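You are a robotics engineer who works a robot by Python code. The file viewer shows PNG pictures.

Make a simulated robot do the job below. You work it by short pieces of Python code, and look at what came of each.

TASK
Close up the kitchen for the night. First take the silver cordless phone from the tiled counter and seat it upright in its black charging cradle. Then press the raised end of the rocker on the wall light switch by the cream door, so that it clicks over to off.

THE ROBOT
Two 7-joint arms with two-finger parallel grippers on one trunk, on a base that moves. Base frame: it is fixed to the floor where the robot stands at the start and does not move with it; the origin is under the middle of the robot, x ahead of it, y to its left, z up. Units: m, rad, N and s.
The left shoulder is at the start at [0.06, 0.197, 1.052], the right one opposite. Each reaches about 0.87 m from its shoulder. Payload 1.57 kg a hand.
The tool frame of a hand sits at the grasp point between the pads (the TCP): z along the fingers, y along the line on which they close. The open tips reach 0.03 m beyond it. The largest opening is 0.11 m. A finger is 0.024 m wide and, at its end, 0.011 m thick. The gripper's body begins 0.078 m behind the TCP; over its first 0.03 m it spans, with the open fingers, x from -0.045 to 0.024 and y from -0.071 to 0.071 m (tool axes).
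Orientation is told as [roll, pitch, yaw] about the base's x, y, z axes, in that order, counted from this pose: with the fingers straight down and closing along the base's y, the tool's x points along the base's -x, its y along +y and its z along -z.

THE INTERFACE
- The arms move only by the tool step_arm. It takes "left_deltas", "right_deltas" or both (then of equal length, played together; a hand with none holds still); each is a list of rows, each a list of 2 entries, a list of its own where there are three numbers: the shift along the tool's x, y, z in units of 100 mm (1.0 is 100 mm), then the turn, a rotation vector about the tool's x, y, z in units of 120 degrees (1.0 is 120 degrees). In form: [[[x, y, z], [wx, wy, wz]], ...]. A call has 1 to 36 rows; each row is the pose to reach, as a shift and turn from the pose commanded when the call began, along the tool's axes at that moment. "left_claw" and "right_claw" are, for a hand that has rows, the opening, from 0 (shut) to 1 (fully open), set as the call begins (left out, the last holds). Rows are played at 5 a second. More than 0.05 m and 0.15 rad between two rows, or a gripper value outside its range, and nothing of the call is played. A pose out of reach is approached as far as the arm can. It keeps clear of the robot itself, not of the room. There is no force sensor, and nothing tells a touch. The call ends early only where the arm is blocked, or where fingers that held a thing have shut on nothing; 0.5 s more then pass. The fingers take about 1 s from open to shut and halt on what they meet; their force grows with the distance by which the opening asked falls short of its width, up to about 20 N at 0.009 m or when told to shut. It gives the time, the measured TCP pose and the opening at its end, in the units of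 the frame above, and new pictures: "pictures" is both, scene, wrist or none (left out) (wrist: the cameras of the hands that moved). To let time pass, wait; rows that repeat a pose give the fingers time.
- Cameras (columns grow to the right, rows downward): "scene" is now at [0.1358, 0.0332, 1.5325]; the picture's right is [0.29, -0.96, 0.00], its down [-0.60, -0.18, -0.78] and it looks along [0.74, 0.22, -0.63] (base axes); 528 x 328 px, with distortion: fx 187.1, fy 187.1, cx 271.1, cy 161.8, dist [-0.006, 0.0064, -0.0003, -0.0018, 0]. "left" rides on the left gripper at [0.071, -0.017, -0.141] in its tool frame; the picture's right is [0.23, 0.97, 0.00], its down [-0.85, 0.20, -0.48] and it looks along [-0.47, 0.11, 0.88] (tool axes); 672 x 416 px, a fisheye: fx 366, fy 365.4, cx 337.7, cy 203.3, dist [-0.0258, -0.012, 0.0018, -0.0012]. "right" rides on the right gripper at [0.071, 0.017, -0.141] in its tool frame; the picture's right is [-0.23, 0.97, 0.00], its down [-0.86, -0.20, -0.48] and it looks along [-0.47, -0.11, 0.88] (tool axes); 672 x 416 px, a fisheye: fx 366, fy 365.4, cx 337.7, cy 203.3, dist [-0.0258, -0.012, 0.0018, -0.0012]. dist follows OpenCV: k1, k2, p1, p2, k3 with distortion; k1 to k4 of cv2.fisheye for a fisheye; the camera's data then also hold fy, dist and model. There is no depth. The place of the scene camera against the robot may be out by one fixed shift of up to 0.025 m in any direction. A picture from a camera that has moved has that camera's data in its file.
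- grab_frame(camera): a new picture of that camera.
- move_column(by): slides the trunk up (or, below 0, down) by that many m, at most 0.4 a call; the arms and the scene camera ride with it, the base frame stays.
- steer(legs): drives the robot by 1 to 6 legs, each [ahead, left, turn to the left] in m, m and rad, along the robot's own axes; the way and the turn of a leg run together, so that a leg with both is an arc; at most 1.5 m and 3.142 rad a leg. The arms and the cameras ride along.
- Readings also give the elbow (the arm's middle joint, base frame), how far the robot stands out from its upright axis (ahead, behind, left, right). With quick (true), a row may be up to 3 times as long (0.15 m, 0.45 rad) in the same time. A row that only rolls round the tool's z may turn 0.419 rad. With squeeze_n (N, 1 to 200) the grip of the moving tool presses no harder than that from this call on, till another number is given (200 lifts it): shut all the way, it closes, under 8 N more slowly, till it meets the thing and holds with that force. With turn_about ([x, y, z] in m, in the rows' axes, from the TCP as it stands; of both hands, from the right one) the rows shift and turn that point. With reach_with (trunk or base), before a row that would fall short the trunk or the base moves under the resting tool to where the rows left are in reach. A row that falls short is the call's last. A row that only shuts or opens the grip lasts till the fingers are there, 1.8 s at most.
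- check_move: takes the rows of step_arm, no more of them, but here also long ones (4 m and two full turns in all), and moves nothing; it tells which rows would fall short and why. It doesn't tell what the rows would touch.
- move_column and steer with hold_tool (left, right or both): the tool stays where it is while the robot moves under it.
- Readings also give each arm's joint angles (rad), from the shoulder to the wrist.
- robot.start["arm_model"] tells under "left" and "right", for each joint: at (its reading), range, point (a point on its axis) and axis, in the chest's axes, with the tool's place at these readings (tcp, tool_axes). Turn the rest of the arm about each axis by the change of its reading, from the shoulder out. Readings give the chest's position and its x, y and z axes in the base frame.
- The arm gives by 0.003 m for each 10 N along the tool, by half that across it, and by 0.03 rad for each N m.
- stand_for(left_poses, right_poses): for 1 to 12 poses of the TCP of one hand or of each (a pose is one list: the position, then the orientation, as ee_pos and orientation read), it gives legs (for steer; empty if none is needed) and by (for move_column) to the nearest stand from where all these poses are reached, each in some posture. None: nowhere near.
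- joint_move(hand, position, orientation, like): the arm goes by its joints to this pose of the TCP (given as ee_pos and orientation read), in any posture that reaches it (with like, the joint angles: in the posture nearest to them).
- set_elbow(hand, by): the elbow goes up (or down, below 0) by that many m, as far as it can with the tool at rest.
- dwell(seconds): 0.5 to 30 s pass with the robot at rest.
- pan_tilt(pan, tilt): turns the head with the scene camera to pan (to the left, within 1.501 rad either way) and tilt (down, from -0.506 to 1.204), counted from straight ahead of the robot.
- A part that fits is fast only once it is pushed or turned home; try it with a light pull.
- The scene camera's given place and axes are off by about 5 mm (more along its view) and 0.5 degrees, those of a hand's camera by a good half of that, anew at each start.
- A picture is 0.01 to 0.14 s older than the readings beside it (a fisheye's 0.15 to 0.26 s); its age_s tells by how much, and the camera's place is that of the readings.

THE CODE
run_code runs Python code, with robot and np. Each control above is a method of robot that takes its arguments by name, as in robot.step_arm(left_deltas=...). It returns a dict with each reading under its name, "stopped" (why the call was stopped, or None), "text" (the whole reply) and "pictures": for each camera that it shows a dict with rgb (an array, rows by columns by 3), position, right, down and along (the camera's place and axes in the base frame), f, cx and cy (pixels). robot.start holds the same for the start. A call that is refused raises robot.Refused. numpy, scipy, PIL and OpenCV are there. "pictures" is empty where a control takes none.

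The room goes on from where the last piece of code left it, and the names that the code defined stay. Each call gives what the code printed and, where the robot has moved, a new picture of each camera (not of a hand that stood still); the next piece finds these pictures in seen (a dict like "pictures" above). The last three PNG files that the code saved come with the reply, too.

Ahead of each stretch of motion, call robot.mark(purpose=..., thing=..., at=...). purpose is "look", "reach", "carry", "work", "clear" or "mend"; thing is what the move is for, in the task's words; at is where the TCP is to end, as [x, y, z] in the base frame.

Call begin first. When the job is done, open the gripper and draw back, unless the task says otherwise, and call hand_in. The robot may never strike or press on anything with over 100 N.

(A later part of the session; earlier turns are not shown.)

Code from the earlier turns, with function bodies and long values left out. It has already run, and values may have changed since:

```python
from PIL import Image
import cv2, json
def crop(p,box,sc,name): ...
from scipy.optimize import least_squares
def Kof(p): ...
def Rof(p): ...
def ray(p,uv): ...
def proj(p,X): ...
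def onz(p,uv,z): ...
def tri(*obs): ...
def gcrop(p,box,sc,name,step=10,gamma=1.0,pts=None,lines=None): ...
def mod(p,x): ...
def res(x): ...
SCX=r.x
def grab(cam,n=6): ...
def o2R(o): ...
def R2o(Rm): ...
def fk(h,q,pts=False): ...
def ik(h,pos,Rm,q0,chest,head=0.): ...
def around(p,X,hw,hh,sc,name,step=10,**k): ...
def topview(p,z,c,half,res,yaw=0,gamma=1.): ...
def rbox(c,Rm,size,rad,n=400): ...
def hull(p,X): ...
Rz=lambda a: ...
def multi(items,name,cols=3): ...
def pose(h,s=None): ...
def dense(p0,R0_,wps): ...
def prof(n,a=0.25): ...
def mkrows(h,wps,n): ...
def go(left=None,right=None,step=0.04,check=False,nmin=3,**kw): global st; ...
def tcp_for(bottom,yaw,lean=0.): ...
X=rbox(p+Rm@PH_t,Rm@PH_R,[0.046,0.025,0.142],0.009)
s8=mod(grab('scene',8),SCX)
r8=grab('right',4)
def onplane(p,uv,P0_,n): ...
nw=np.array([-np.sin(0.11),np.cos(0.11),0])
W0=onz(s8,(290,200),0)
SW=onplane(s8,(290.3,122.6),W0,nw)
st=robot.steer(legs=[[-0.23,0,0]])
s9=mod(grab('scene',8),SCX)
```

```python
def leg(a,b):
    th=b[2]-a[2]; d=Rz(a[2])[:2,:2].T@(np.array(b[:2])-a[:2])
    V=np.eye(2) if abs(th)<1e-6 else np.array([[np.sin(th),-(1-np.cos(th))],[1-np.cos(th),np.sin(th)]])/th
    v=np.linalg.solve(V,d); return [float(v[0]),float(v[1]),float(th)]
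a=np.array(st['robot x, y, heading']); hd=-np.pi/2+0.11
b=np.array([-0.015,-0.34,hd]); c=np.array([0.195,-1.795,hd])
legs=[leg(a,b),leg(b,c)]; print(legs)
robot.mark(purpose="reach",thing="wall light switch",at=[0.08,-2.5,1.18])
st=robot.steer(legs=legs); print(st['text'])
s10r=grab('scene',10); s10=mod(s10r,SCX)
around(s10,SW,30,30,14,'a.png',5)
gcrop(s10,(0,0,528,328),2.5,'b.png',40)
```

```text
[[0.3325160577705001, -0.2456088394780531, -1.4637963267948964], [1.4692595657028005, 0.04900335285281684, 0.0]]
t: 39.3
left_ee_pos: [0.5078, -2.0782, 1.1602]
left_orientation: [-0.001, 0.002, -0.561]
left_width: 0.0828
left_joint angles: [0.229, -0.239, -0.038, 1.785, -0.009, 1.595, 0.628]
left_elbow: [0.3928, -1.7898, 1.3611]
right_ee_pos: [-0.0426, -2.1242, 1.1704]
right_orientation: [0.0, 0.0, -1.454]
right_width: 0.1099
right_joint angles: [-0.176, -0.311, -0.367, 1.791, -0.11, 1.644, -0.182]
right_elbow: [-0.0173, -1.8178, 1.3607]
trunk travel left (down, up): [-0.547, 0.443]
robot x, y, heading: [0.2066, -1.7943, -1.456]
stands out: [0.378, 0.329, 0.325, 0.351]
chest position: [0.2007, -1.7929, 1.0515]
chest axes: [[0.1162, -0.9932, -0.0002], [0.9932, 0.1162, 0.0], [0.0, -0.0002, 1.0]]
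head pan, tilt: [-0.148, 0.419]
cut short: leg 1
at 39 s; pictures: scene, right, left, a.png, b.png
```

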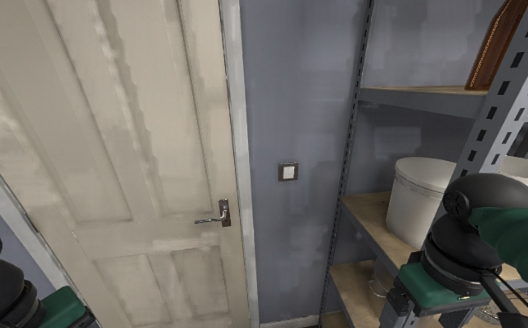

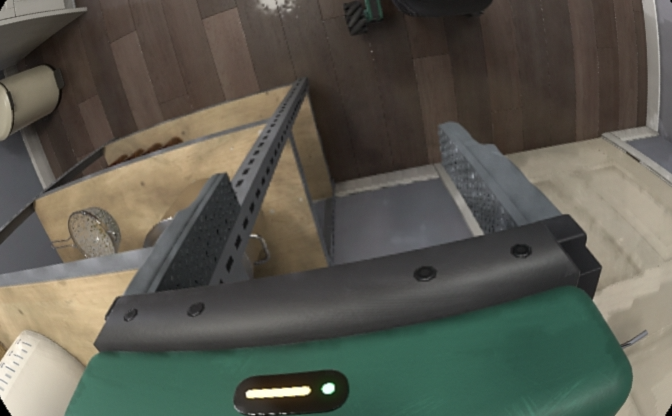

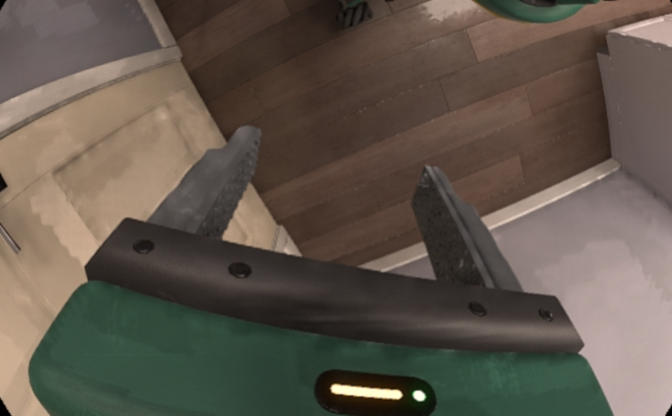

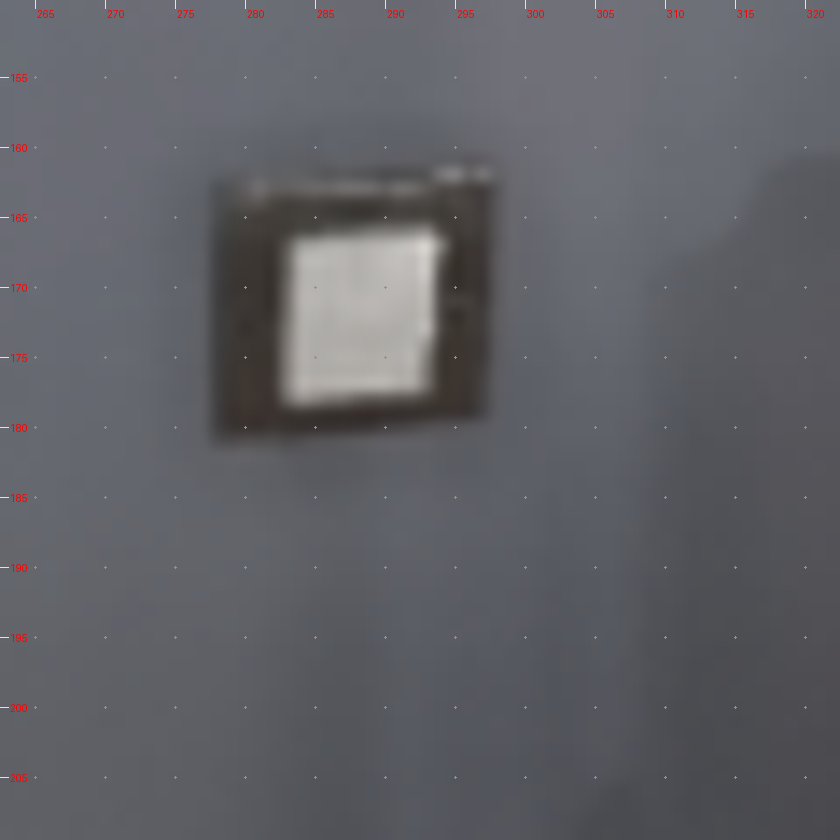

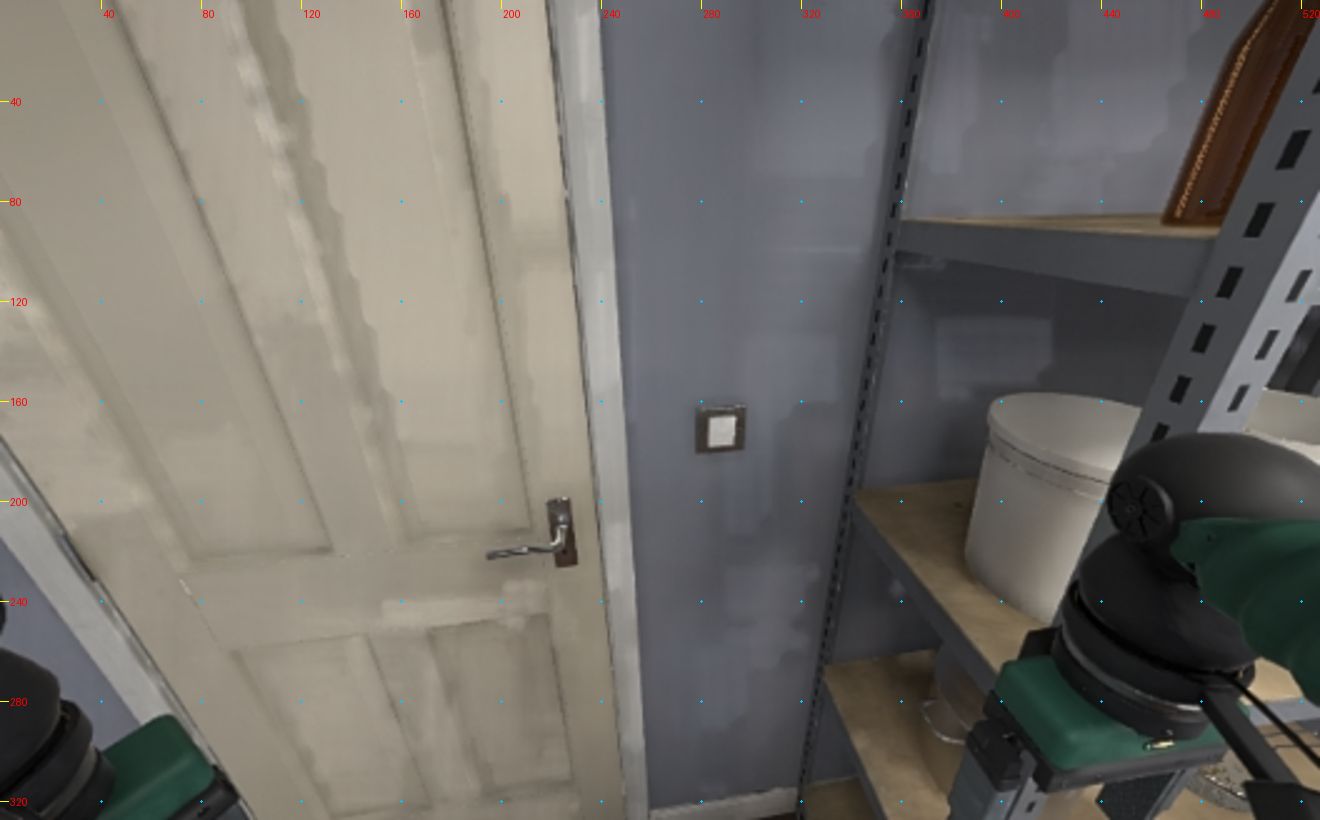

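```python
print(st['stopped'],st.get('cut short'))
r10=grab('right',6)
B=np.array(st['robot x, y, heading']); hd=-np.pi/2+0.11
Rb=Rz(hd); O=np.array([B[0],B[1],0])
rel=lambda X:Rb.T@(np.array(X)-O); wor=lambda x:O+Rb@np.array(x,float)
gcrop(r10,(270,60,490,260),5,'a.png',10,gamma=0.8)
for uv in[(336,183),(385,173.5),(436,164),(305,79)]: print(uv,rel(onz(r10,uv,0)))
def modb(p,h):
    return mod(p,np.r_[Rz(h)@SCX[:3],Rz(h)@SCX[3:]])
for nm,s in(('raw',s10r),('world',s10),('body',modb(s10r,B[2]))):
    print(nm,rel(s['position']),[rel(onplane(s,uv,wor([0.80,0,0]),nw)) for uv in[(277.7,162.3),(297.7,161.3),(277.7,181),(297.3,179.2),(288,171.7)]])
print(rel(tri((s8,(290.3,122.6)),(modb(s10r,B[2]),(288,171.7)))[0]))
```

```text
None leg 1
(336, 183) [ 0.8307 -0.4126  0.    ]
(385, 173.5) [ 0.8321 -0.2152  0.    ]
(436, 164) [ 0.834  -0.0069  0.    ]
(305, 79) [ 0.4014 -0.4285  0.    ]
raw [ 0.1462 -0.0215  1.5621] [array([ 0.8   , -0.1413,  1.2637]), array([ 0.8   , -0.2216,  1.2629]), array([ 0.8   , -0.1426,  1.1801]), array([ 0.8   , -0.2247,  1.1818]), array([ 0.8   , -0.184 ,  1.2195])]
world [ 0.14   -0.0148  1.5481] [array([ 0.8   , -0.1401,  1.242 ]), array([ 0.8   , -0.2216,  1.2409]), array([ 0.8   , -0.1413,  1.157 ]), array([ 0.8   , -0.2248,  1.1584]), array([ 0.8   , -0.1834,  1.1969])]
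body [ 0.1522 -0.0145  1.5481] [array([ 0.8   , -0.1359,  1.2519]), array([ 0.8   , -0.2157,  1.2504]), array([ 0.8   , -0.1367,  1.1689]), array([ 0.8   , -0.2184,  1.1699]), array([ 0.8   , -0.1781,  1.2077])]
[ 0.9021 -0.2096  1.1554]
at 39 s; pictures: a.png
```

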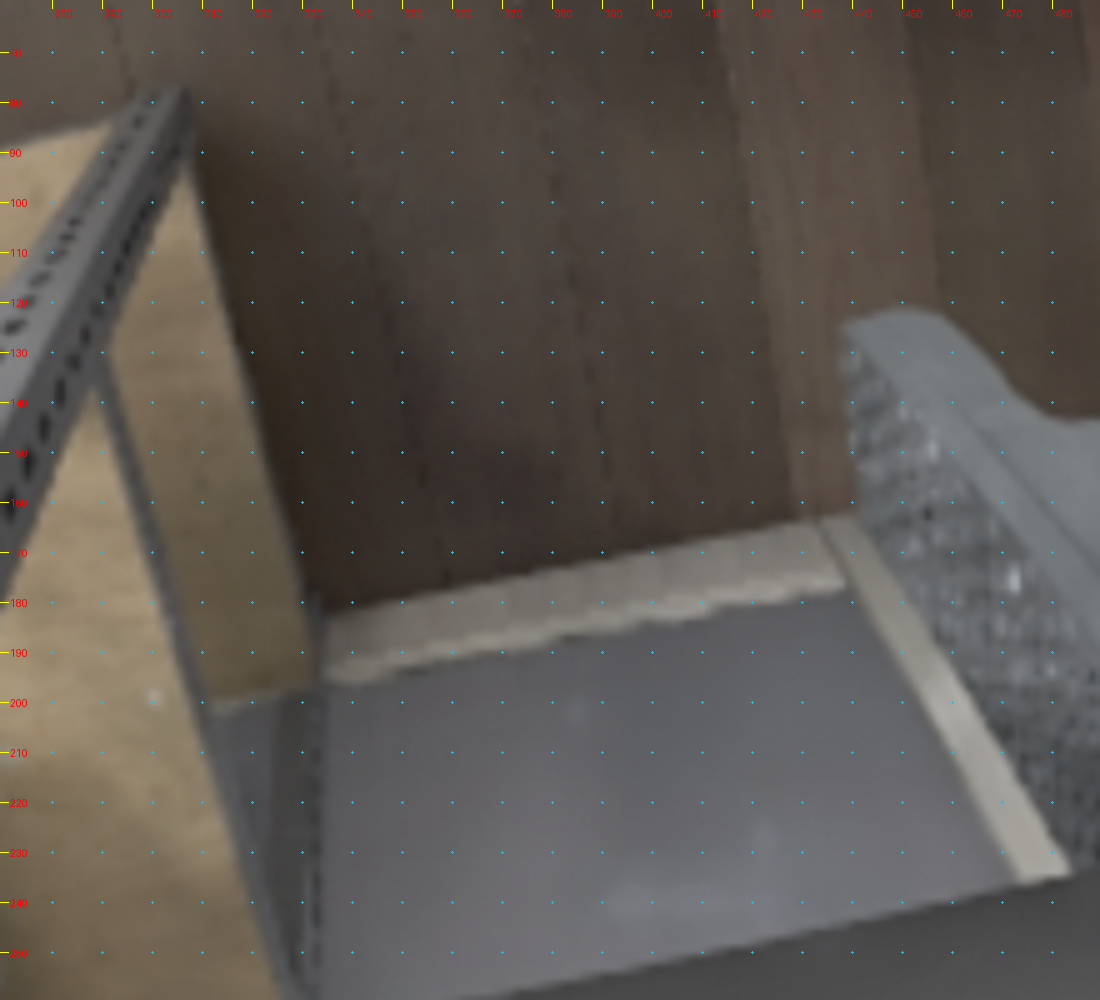

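```python
Rs=o2R([0,-np.radians(75),hd]); print(Rb.T@Rs)
w=[(wor([0.68,-0.25,1.165]),Rs)]
print(rel(pose('right')[0]))
go(right=w,check=True)
p,Rm=pose('right'); P,RR,s=dense(p,Rm,w); q=np.array(st['right_joint angles'])
for i in range(0,400,57):
    q,e1,e2=ik('right',P[i],RR[i].as_matrix(),q,np.array(st['chest position']),B[2]); J=fk('right',q,True)[2]; print(q,round(e1,4),J[3],J[5])
```

```text
[[-0.2588 -0.      0.9659]
 [-0.      1.      0.    ]
 [-0.9659  0.     -0.2588]]
[ 0.3005 -0.2839  1.1704]
15 every row is in reach
[-0.179  -0.3027 -0.3634  1.7922 -0.1079  1.6344 -0.178 ] 0.0 [ 0.0002 -0.2223  0.307 ] [ 0.3013 -0.2796  0.3619]
[-0.1922 -0.2798 -0.3638  1.7914 -0.0699  1.4291 -0.1654] 0.0 [ 0.0074 -0.2217  0.3083] [ 0.3103 -0.275   0.3569]
[-0.205  -0.2542 -0.3664  1.8147 -0.0339  1.1965 -0.1615] 0.0 [ 0.0154 -0.2208  0.3096] [ 0.321  -0.2703  0.3436]
[-0.2195 -0.2169 -0.3744  1.8525  0.0102  0.9382 -0.1727] 0.0 [ 0.0269 -0.2192  0.3111] [ 0.3347 -0.2655  0.3224]
[-0.2412 -0.1573 -0.3938  1.892   0.0864  0.6587 -0.2184] 0.0 [ 0.0453 -0.2161  0.3126] [ 0.3529 -0.2608  0.294 ]
[-0.2778 -0.0645 -0.4343  1.9175  0.2923  0.3717 -0.3883] 0.0 [ 0.0736 -0.2101  0.3128] [ 0.3769 -0.256   0.2594]
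[-0.1312  0.0666 -0.2926  1.9114  1.2574  0.1563 -1.3068] 0.0 [ 0.1133 -0.202   0.3085] [ 0.4077 -0.2513  0.2198]
[-0.58    0.3092 -0.8304  1.8562  2.3631  0.3866 -2.2348] 0.0 [ 0.1703 -0.1566  0.2896] [ 0.4462 -0.2466  0.1764]
at 39 s; pictures: scene
```

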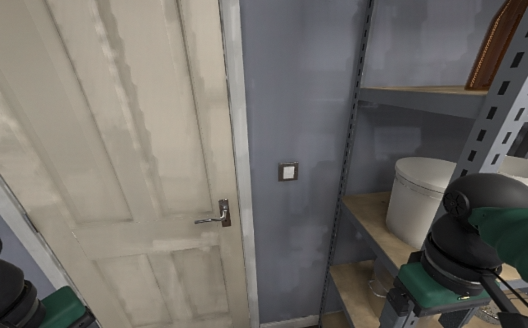

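```python
w=[(wor([0.53,-0.205,1.168]),o2R([0,-np.radians(43),hd])),(wor([0.72,-0.195,1.168]),Rs)]
p,Rm=pose('right'); P,RR,s=dense(p,Rm,w); q=np.array(st['right_joint angles'])
for i in list(range(0,400,21)):
    q,e1,e2=ik('right',P[i],RR[i].as_matrix(),q,np.array(st['chest position']),B[2]); J=fk('right',q,True)[2]; print(q,round(e1,4),J[3],J[5])
go(right=w,check=True)
```

```text
[-0.179  -0.3027 -0.3634  1.7922 -0.1079  1.6344 -0.178 ] 0.0 [ 0.0002 -0.2223  0.307 ] [ 0.3013 -0.2796  0.3619]
[-0.1905 -0.299  -0.3418  1.7951 -0.0908  1.5614 -0.1443] 0.0 [ 0.0017 -0.222   0.3073] [ 0.3048 -0.2692  0.361 ]
[-0.2012 -0.2933 -0.3219  1.7998 -0.0778  1.4838 -0.1136] 0.0 [ 0.0037 -0.2215  0.3077] [ 0.3086 -0.2592  0.3589]
[-0.211  -0.2856 -0.3037  1.8063 -0.0686  1.4019 -0.0857] 0.0 [ 0.0063 -0.2209  0.3082] [ 0.3127 -0.2498  0.3556]
[-0.2198 -0.2755 -0.2873  1.8141 -0.0626  1.316  -0.0604] 0.0 [ 0.0096 -0.2201  0.3088] [ 0.3174 -0.241   0.3513]
[-0.2275 -0.263  -0.2728  1.8231 -0.0593  1.2262 -0.0376] 0.0 [ 0.0135 -0.2191  0.3095] [ 0.3225 -0.2328  0.3458]
[-0.2341 -0.2477 -0.2603  1.8327 -0.0583  1.133  -0.017 ] 0.0 [ 0.0182 -0.2179  0.3102] [ 0.3282 -0.2254  0.3393]
[-0.2396 -0.2295 -0.2498  1.8427 -0.059   1.0365  0.0015] 0.0 [ 0.0238 -0.2164  0.311 ] [ 0.3346 -0.2187  0.3317]
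[-0.2438 -0.208  -0.2415  1.8523 -0.0609  0.9369  0.0179] 0.0 [ 0.0304 -0.2146  0.3117] [ 0.3416 -0.2128  0.3231]
[-0.2469 -0.1829 -0.2354  1.861  -0.0633  0.8347  0.0321] 0.0 [ 0.038  -0.2126  0.3124] [ 0.3494 -0.2078  0.3135]
[-0.2489 -0.154  -0.2317  1.8683 -0.0656  0.73    0.044 ] 0.0 [ 0.0468 -0.2102  0.313 ] [ 0.358  -0.2036  0.3031]
[-0.2498 -0.1207 -0.2304  1.873  -0.0662  0.6238  0.0525] 0.0 [ 0.0569 -0.2076  0.3133] [ 0.3675 -0.2004  0.2919]
[-0.2501 -0.0818 -0.231   1.873  -0.0643  0.5179  0.0577] 0.0 [ 0.0686 -0.2047  0.3132] [ 0.3782 -0.1977  0.28  ]
[-0.2498 -0.0375 -0.2323  1.8684 -0.0596  0.4112  0.0608] 0.0 [ 0.082  -0.2013  0.3125] [ 0.3901 -0.1953  0.2674]
[-0.2476  0.0122 -0.2335  1.8585 -0.0493  0.3046  0.059 ] 0.0 [ 0.097  -0.1976  0.311 ] [ 0.4032 -0.1933  0.2541]
[-0.2383  0.0673 -0.2291  1.8421 -0.0277  0.199   0.0466] 0.0 [ 0.1136 -0.1938  0.3084] [ 0.4174 -0.1917  0.2402]
[-0.203   0.1269 -0.1976  1.8185  0.0001  0.0955  0.0262] 0.0 [ 0.1316 -0.191   0.3046] [ 0.4328 -0.1907  0.2257]
[-0.1556  0.1908 -0.1516  1.7865  0.0005 -0.0047  0.0291] 0.0 [ 0.1509 -0.1898  0.2993] [ 0.4495 -0.1902  0.2107]
[-0.1274  0.2599 -0.1268  1.7452 -0.0091 -0.1008  0.0417] 0.0 [ 0.1714 -0.189   0.2921] [ 0.4673 -0.1905  0.1952]
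[-0.1086  0.3341 -0.1135  1.6935 -0.0174 -0.1914  0.0532] 0.0 [ 0.1927 -0.1883  0.2829] [ 0.4864 -0.1916  0.1794]
15 every row is in reach
at 39 s; pictures: scene
```

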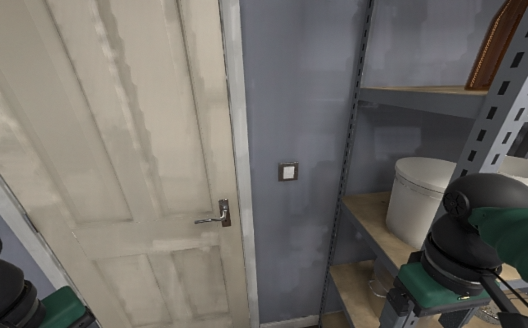

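```python
robot.mark(purpose="reach",thing="rocker of the wall light switch",at=wor([0.79,-0.19,1.19]).tolist())
go(right=w,right_claw=0.65,step=0.038)
r11=grab('right',12); s11=modb(grab('scene',6),B[2]); st11=st
print(rel(pose('right')[0]),rel(r11['position']))
around(r11,wor([0.835,-0.19,1.185]),85,75,7,'a.png',10,gamma=0.8)
```

```text
rows 16 stopped None t 43.6
right [0.0923, -2.5317, 1.1678] [0.014, -1.307, -1.469] 0.0718 [-0.009, 0.316, -0.005, 1.705, 0.033, -0.19, -0.024] [0.0264, -2.0056, 1.3346] aim [ 0.0918 -2.5314  1.168 ] [ 0.     -1.309  -1.4608]
[ 0.7204 -0.1946  1.1678] [ 0.5664 -0.1795  1.1357]
at 44 s; pictures: scene, right, a.png
```

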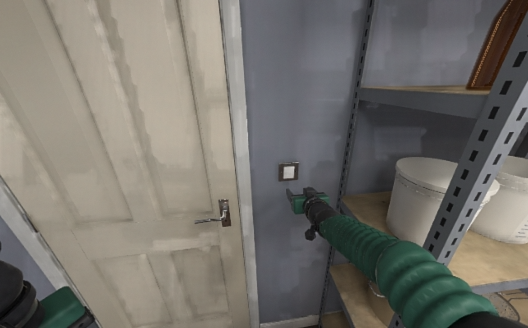

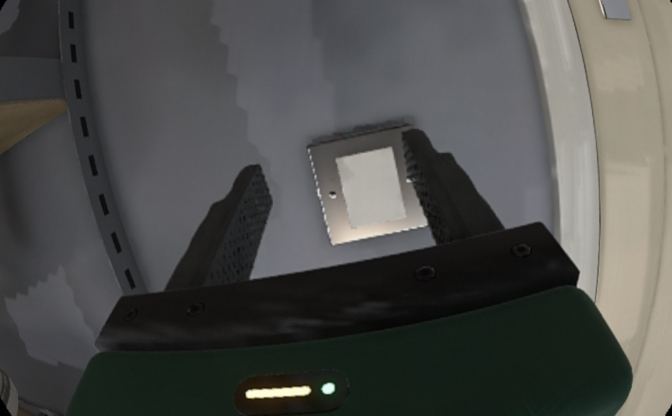

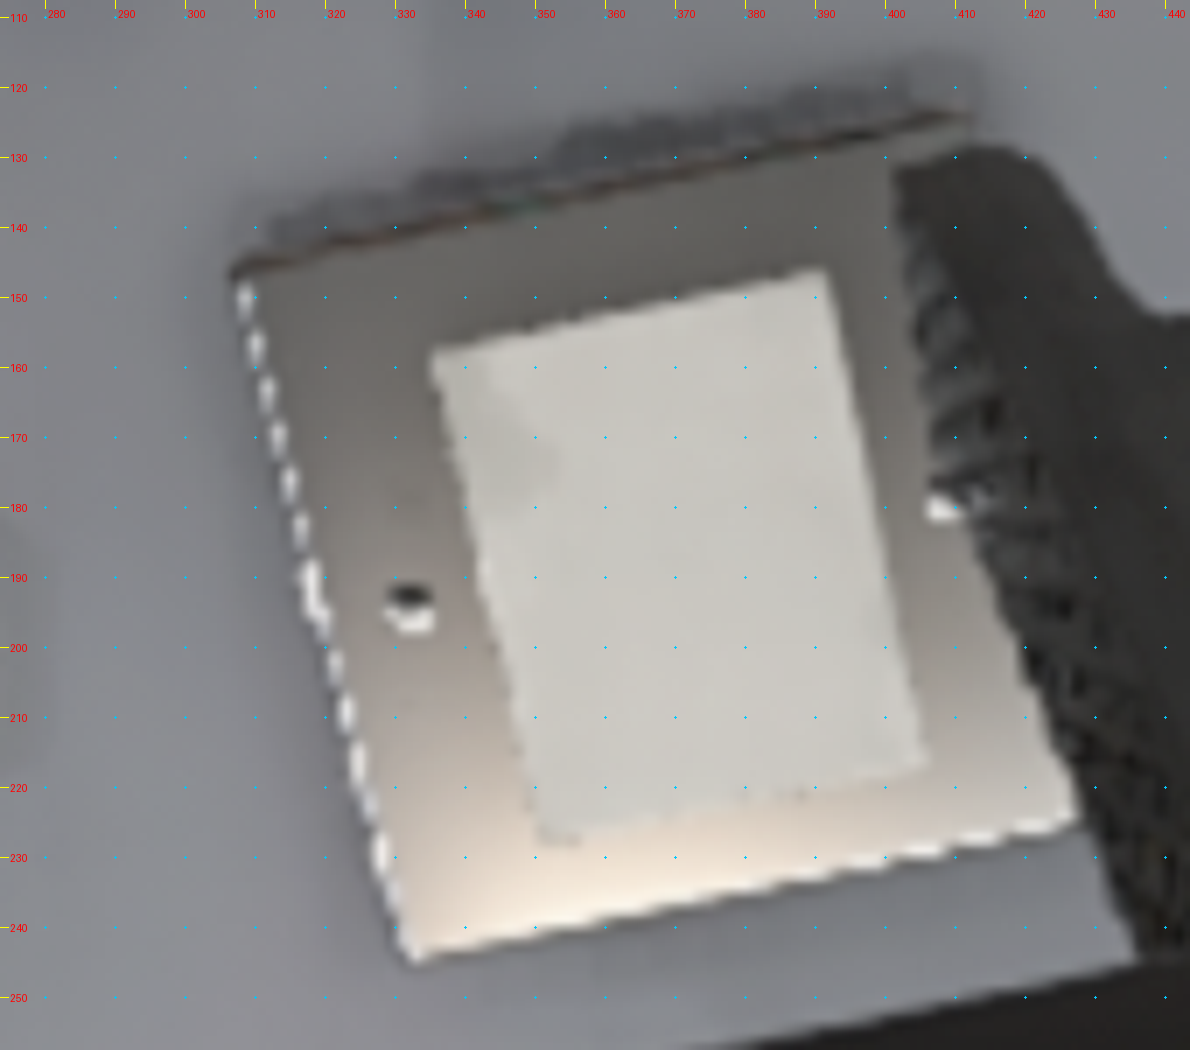

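```python
s10b=modb(s10r,B[2])
for n,a,b in[('TL',(428,225),(277.7,162.8)),('TR',(332,245.5),(297.7,161.8)),('BR',(306.5,145.5),(297.3,179.2)),('BL',(412,123),(277.7,181))]:
    X_,e=tri((r11,a),(s10b,b)); print(n,rel(X_),e)
def wallview(p,x,c,half,res):
    n=int(round(2*half/res)); g=(np.arange(n)+.5)*res-half
    Y,Z=np.meshgrid(c[0]-g,c[1]-g)
    X=O+np.c_[np.full(n*n,x),Y.ravel(),Z.ravel()]@Rb.T
    uv=proj(p,X).reshape(n,n,2).astype(np.float32)
    return cv2.remap(p['rgb'],uv[...,0],uv[...,1],cv2.INTER_CUBIC)
cc=(-0.19,1.185); res_=0.0002; half=0.06
wv=wallview(r11,0.84,cc,half,res_)
en=np.clip((wv.astype(float)-165)*8,0,255).astype(np.uint8)
Image.fromarray(np.vstack([np.hstack([wv,en]),np.hstack([wallview(s10b,0.84,cc,half,res_),wallview(s11,0.84,cc,half,res_)])])).save('a.png')
p,Rm=pose('right')
tips=[p+Rm@np.array([x,y,z]) for x in(-.012,) for y in(-.0415,.0415) for z in(0.03,)]
around(s11,p+Rm@[0,0,0.03],35,35,12,'b.png',5,pts=proj(s11,tips),gamma=0.7)
```

```text
TL [ 0.8414 -0.1436  1.2307] [0.0001 0.0001]
TR [ 0.8374 -0.2244  1.2307] [0.003 0.003]
BR [ 0.8337 -0.2252  1.1497] [0.0037 0.0037]
BL [ 0.8334 -0.1427  1.1492] [0.0004 0.0004]
at 44 s; pictures: a.png, b.png
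```

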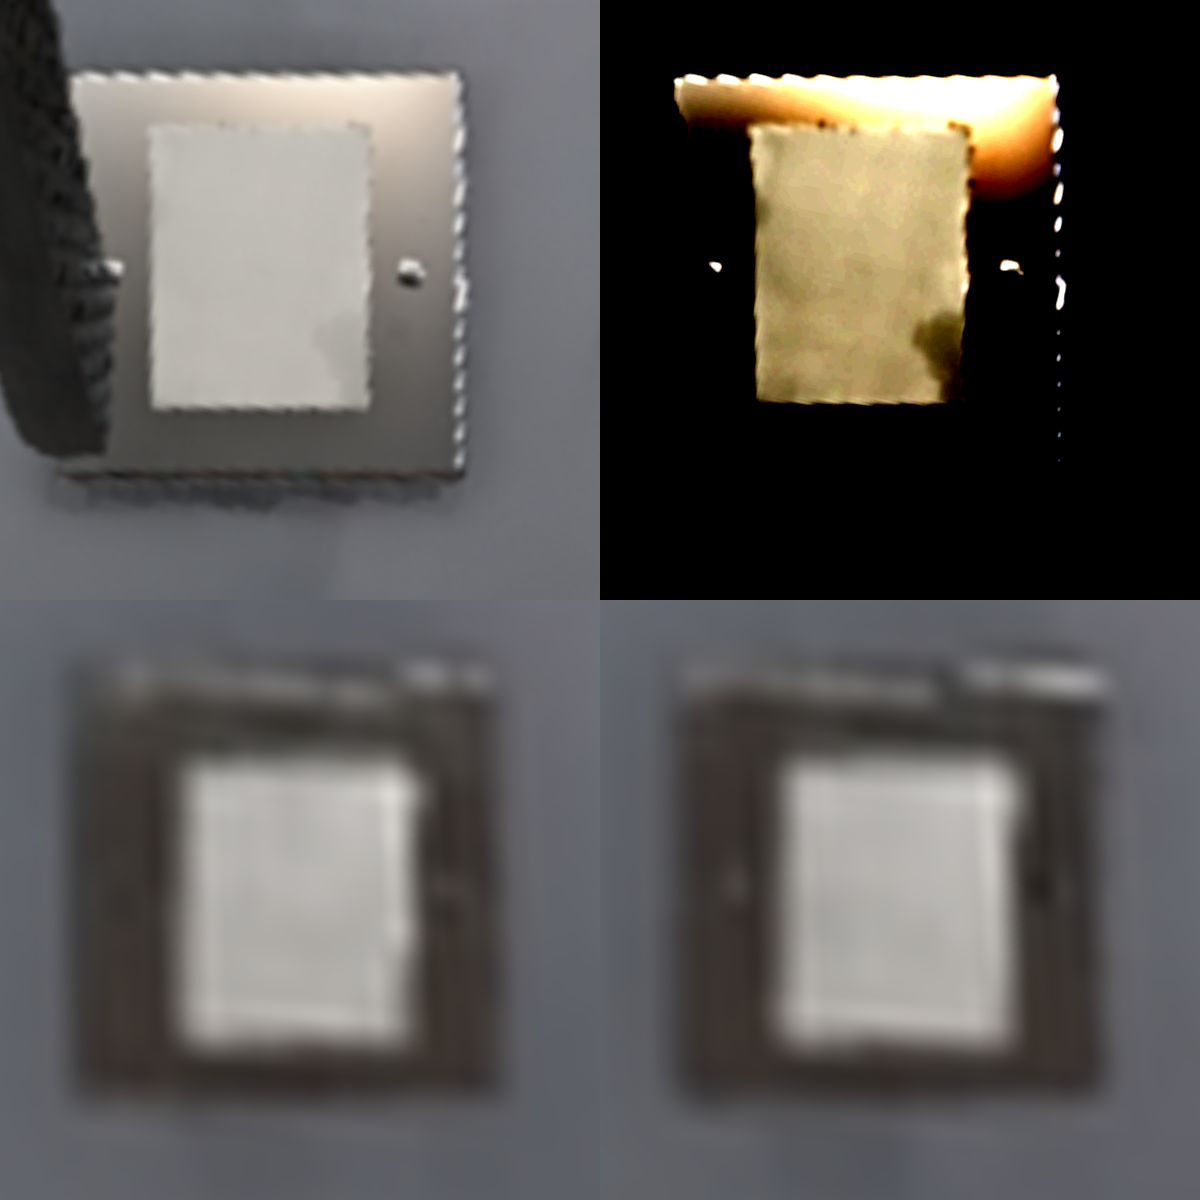

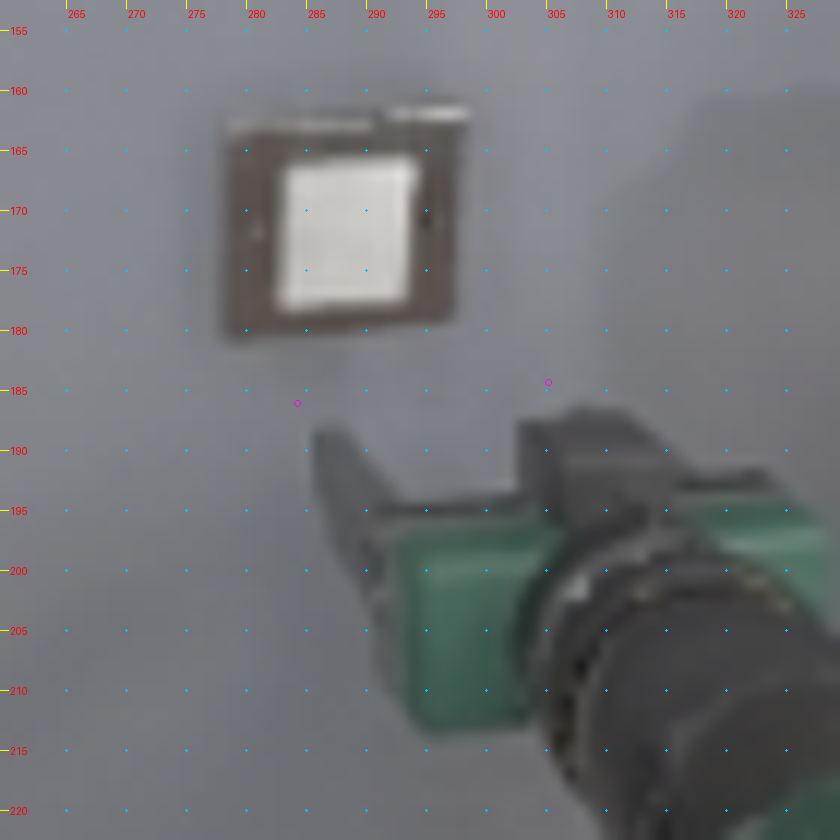

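```python
def edges(im,rows,c0,w=14):
    g=im.astype(float).mean(2); out=[]
    for r_ in rows:
        seg=g[r_-3:r_+4,c0-w:c0+w+1].mean(0); a,b=seg[:3].mean(),seg[-3:].mean()
        if abs(a-b)<12: continue
        out.append((r_,c0-w+np.sum((seg-b)/(a-b))))
    out=np.array(out); return np.polyfit(out[:,0],out[:,1],1),len(out)
print('wrist L',edges(wv,range(150,395,4),151),'R',edges(wv,range(150,395,4),371))
for s_ in(s10b,s11):
    v=wallview(s_,0.84,cc,half,res_)
    print('scene rocker R',edges(v,range(190,420,4),415,35),'L',edges(v,range(190,420,4),182,35),'plate L',edges(v,range(130,470,4),75,35),'plate R',edges(v,range(130,470,4),502,35))
ft=[(286.8,188),(307.8,186.5)]
rr=least_squares(lambda x:np.r_[((proj(mod(s11,x),tips)-ft)/0.4).ravel(),x[:3]/0.008,x[3:]/0.008],np.zeros(6)); print(rr.x)
s11c=mod(s11,rr.x); SC2=rr.x
for n,a,b in[('TL',(428,225),(278,163)),('TR',(332,245.5),(298.2,162)),('BR',(306.5,145.5),(297.5,179.2)),('BL',(412,123),(278,181)),('screwR',(332,194.3),(295.2,170.9)),('screwL',(408.5,178.5),(280.8,171.9)),
             ('rTL',(406,217.3),(283.2,166.5)),('rTR',(350.5,228.5),(294.2,165.7)),('rBR',(334.8,157.3),(293.3,177.5)),('rBL',(391.3,145.7),(282.6,178.4))]:
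    X_,e=tri((r11,a),(s11c,b)); print(n,rel(X_),e, rel(onplane(r11,a,X_,nw)))
```

```text
wrist L (array([  0.0031, 150.9165]), 62) R (array([ -0.0059, 369.7919]), 57)
scene rocker R (array([ -0.0495, 427.9027]), 58) L (array([ -0.0154, 188.8102]), 58) plate L (array([ 0.0118, 65.4155]), 85) plate R (array([  0.0038, 501.3787]), 85)
scene rocker R (array([ -0.0159, 417.0899]), 58) L (array([ -0.0172, 188.6764]), 58) plate L (array([-0.0041, 73.7723]), 85) plate R (array([  0.0262, 494.7791]), 85)
[ 0.0507  0.1207  0.0793 -0.0052  0.0078 -0.0175]
TL [ 0.8825 -0.1334  1.2428] [0.0052 0.0052] [ 0.8825 -0.1381  1.2448]
TR [ 0.873  -0.2291  1.2429] [0.0022 0.0022] [ 0.873  -0.2269  1.2423]
BR [ 0.8599 -0.2275  1.1506] [0.0019 0.0019] [ 0.8599 -0.2257  1.1501]
BL [ 0.8685 -0.1324  1.148 ] [0.0058 0.0058] [ 0.8685 -0.1375  1.1508]
screwR [ 0.8686 -0.2163  1.1959] [0.0006 0.0006] [ 0.8686 -0.2157  1.1957]
screwL [ 0.8737 -0.1457  1.1954] [0.0038 0.0038] [ 0.8737 -0.1491  1.197 ]
rTL [ 0.8675 -0.1552  1.2275] [0.0029 0.0029] [ 0.8675 -0.1579  1.2286]
rTR [ 0.8646 -0.2076  1.2278] [0.0011 0.0011] [ 0.8646 -0.2065  1.2275]
rBR [ 0.8576 -0.2053  1.1644] [0. 0.] [ 0.8576 -0.2053  1.1644]
rBL [ 0.8628 -0.1545  1.1633] [0.0048 0.0048] [ 0.8628 -0.1588  1.1653]
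at 44 s; pictures: none, as the robot has not moved
```

```python
ft=[(307.8,186.5),(286.8,188)]
rr=least_squares(lambda x:np.r_[((proj(mod(s11,x),tips)-ft)/0.4).ravel(),x[:3]/0.008,x[3:]/0.008],np.zeros(6)); print(rr.x)
s11c=mod(s11,rr.x); SC2=rr.x
for n,a,b in[('TL',(428,225),(278,163)),('TR',(332,245.5),(298.2,162)),('BR',(306.5,145.5),(297.5,179.2)),('BL',(412,123),(278,181)),('screwR',(332,194.3),(295.2,170.9)),('screwL',(408.5,178.5),(280.8,171.9)),
             ('rTL',(406,217.3),(283.2,166.5)),('rTR',(350.5,228.5),(294.2,165.7)),('rBR',(334.8,157.3),(293.3,177.5)),('rBL',(391.3,145.7),(282.6,178.4))]:
    X_,e=tri((r11,a),(s11c,b)); print(n,rel(X_),e, rel(onplane(r11,a,X_,nw)))
tp=[p+Rm@np.array([x,y,0.03]) for x in(-.012,.012) for y in(-.036,.036)]
gcrop(r11,(220,110,470,260),5,'a.png',10,pts=proj(r11,tp),gamma=0.6)
```

```text
[ 0.006  -0.0033  0.0037 -0.0036 -0.0008  0.0047]
TL [ 0.8531 -0.1393  1.2336] [0.0029 0.0029] [ 0.8531 -0.142   1.2347]
TR [ 0.8481 -0.2222  1.2334] [0.0008 0.0008] [ 0.8481 -0.223   1.2336]
BR [ 0.851  -0.224   1.1496] [0.0003 0.0003] [ 0.851  -0.2243  1.1497]
BL [ 0.851  -0.1385  1.1491] [0.0017 0.0017] [ 0.851  -0.1399  1.1499]
screwR [ 0.8502 -0.2123  1.1918] [0.0012 0.0012] [ 0.8502 -0.2135  1.1921]
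screwL [ 0.851  -0.15    1.1919] [0.0015 0.0015] [ 0.851  -0.1513  1.1925]
rTL [ 0.8428 -0.1582  1.2204] [0.0016 0.0016] [ 0.8428 -0.1597  1.221 ]
rTR [ 0.8423 -0.2039  1.2204] [0.0006 0.0006] [ 0.8423 -0.2045  1.2206]
rBR [ 0.8454 -0.2035  1.163 ] [0.0007 0.0007] [ 0.8454 -0.2042  1.1632]
rBL [ 0.8463 -0.158   1.1628] [0.0021 0.0021] [ 0.8463 -0.1599  1.1637]
at 44 s; pictures: a.png
```

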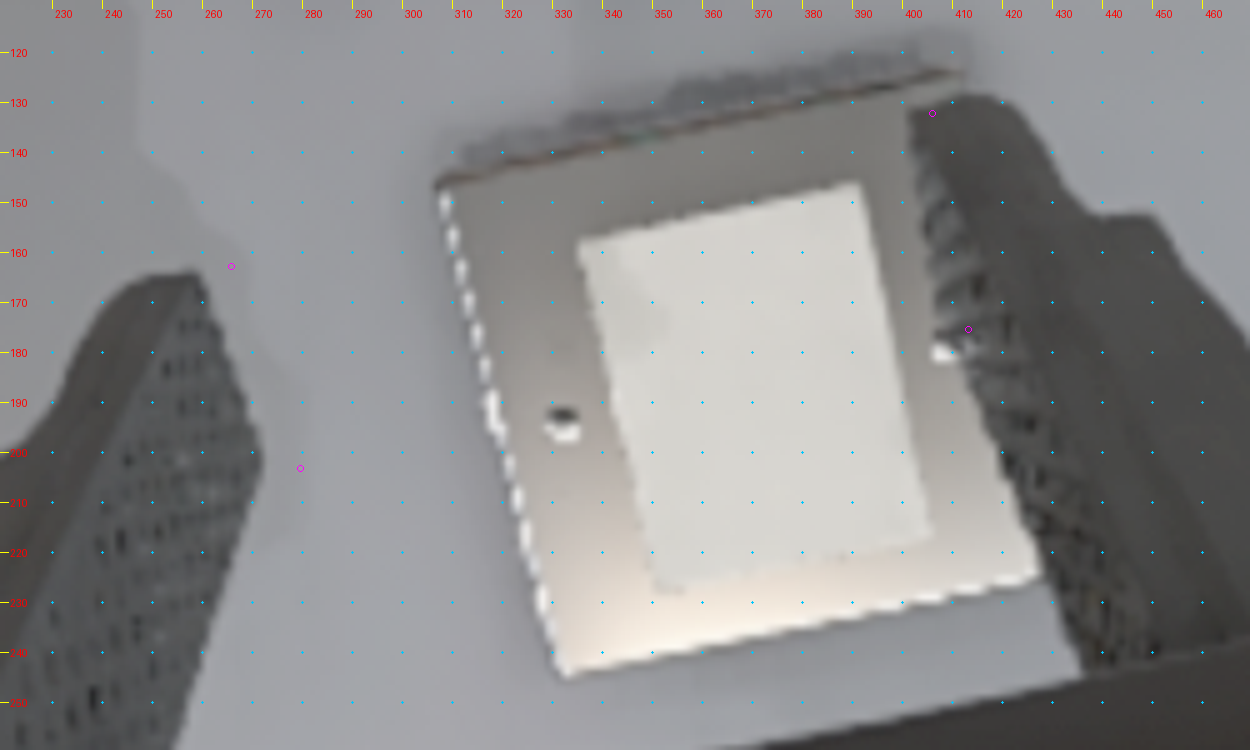

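```python
T=wor([0.793,-0.1785,1.210])
robot.mark(purpose="reach",thing="raised end of the rocker",at=T.tolist())
go(right=[(T,Rs)],right_claw=0.0,step=0.02)
r12=grab('right',12); s12=mod(modb(grab('scene',6),B[2]),SC2); st12=st
print(rel(pose('right')[0]),rel(r12['position']))
around(r12,wor([0.845,-0.182,1.19]),100,90,6,'a.png',10,gamma=0.7)
around(s12,wor([0.845,-0.182,1.19]),30,30,14,'b.png',5,gamma=0.7)
cc=(-0.182,1.192)
Image.fromarray(np.hstack([wallview(r11,0.85,cc,half,res_),wallview(r12,0.85,cc,half,res_)])).save('c.png')
```

```text
rows 6 stopped None t 45.1
right [0.1154, -2.6022, 1.2087] [-0.008, -1.305, -1.456] 0.0 [-0.147, 0.532, -0.168, 1.244, 0.133, 0.065, -0.049] [0.0546, -2.0595, 1.301] aim [ 0.1162 -2.6021  1.21  ] [ 0.     -1.309  -1.4608]
[ 0.793  -0.1793  1.2087] [ 0.6382 -0.1614  1.1763]
at 45 s; pictures: scene, right, a.png, b.png, c.png
```

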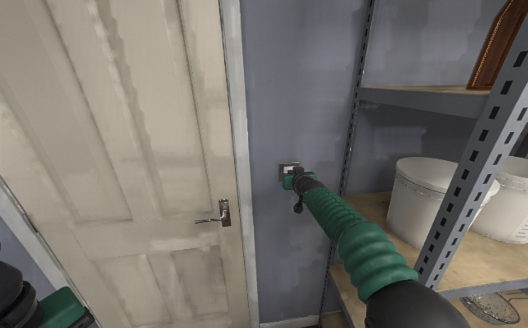

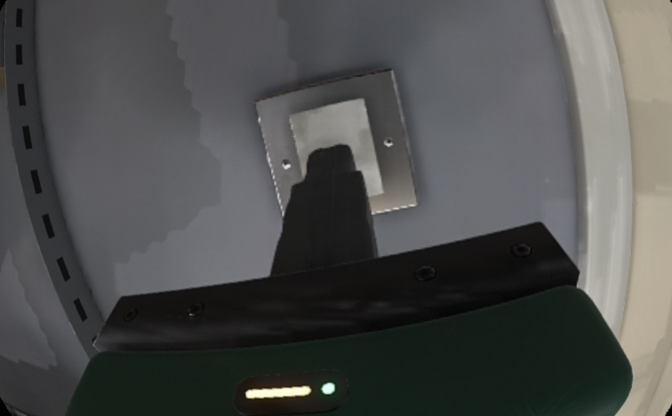

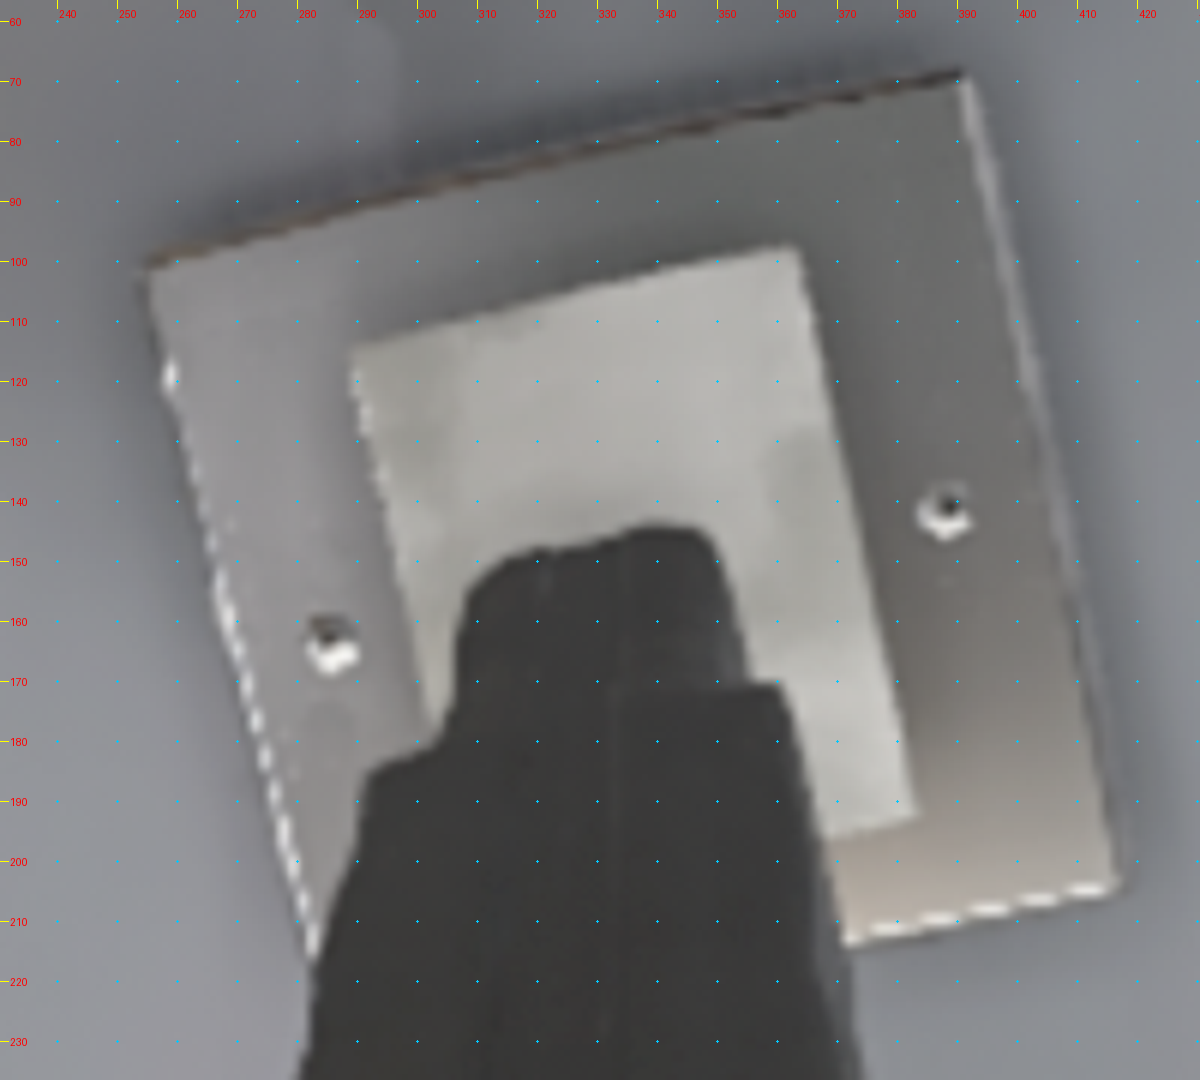

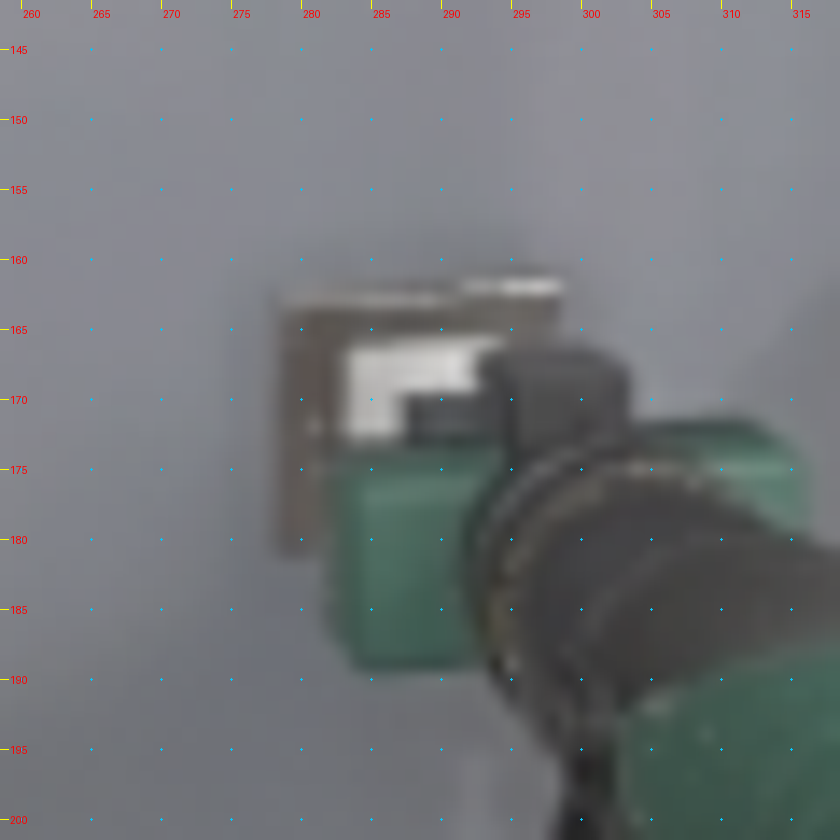

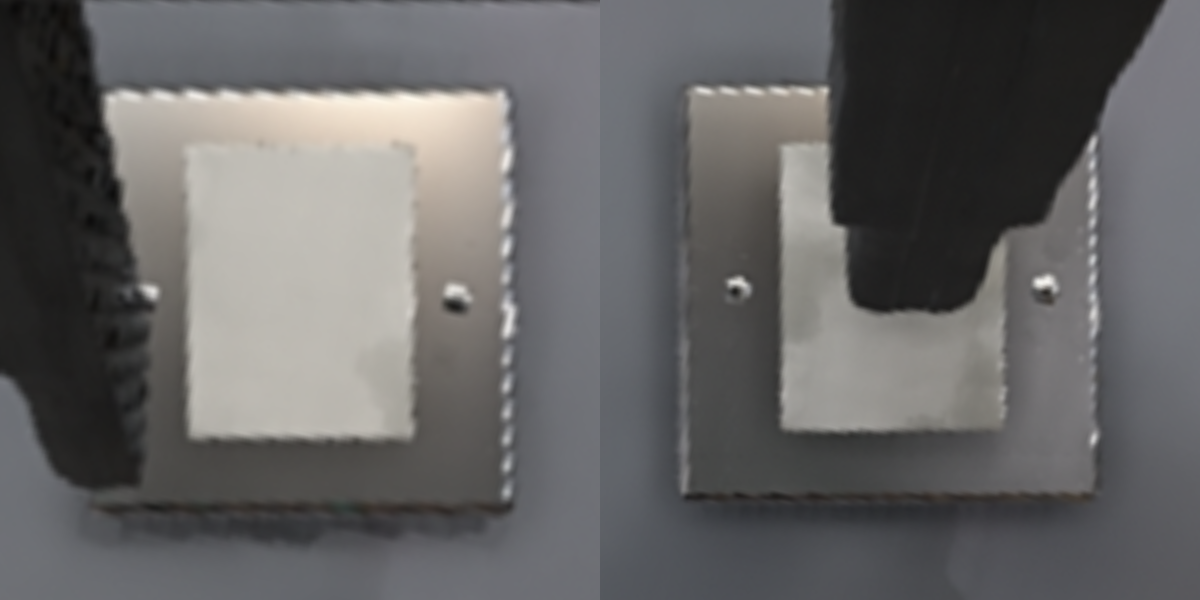

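```python
p,Rm=pose('right'); x0=rel(p)
robot.mark(purpose="work",thing="raised end of the rocker",at=wor([0.82,-0.178,1.212]).tolist())
go(right=[(wor(x0+[0.024,0.0015,0.003]),Rm)],step=0.007)
r13=grab('right',8); s13=mod(modb(grab('scene',6),B[2]),SC2); st13=st
print('moved',rel(pose('right')[0])-x0,'bright',s12['rgb'].mean(),s13['rgb'].mean(),r12['rgb'].mean(),r13['rgb'].mean())
print(st12['chest position'],st['chest position'])
around(s13,wor([0.845,-0.182,1.19]),30,30,14,'b.png',5,gamma=0.7)
Image.fromarray(np.hstack([wallview(r12,0.85,cc,half,res_),wallview(r13,0.85,cc,half,res_)])).save('c.png')
```

```text
rows 5 stopped None t 46.4
right [0.118, -2.6178, 1.2126] [-0.008, -1.3, -1.456] 0.0 [-0.14, 0.611, -0.173, 1.112, 0.136, 0.129, -0.04] [0.0607, -2.081, 1.2863] aim [ 0.1195 -2.6259  1.2117] [-0.008 -1.305 -1.456]
moved [0.0158 0.0009 0.0039] bright 114.59311483739837 55.96621704853412 82.0587153731685 55.413940876831504
[0.2015, -1.7952, 1.0515] [0.2011, -1.7915, 1.0497]
at 46 s; pictures: scene, right, left, b.png, c.png
```

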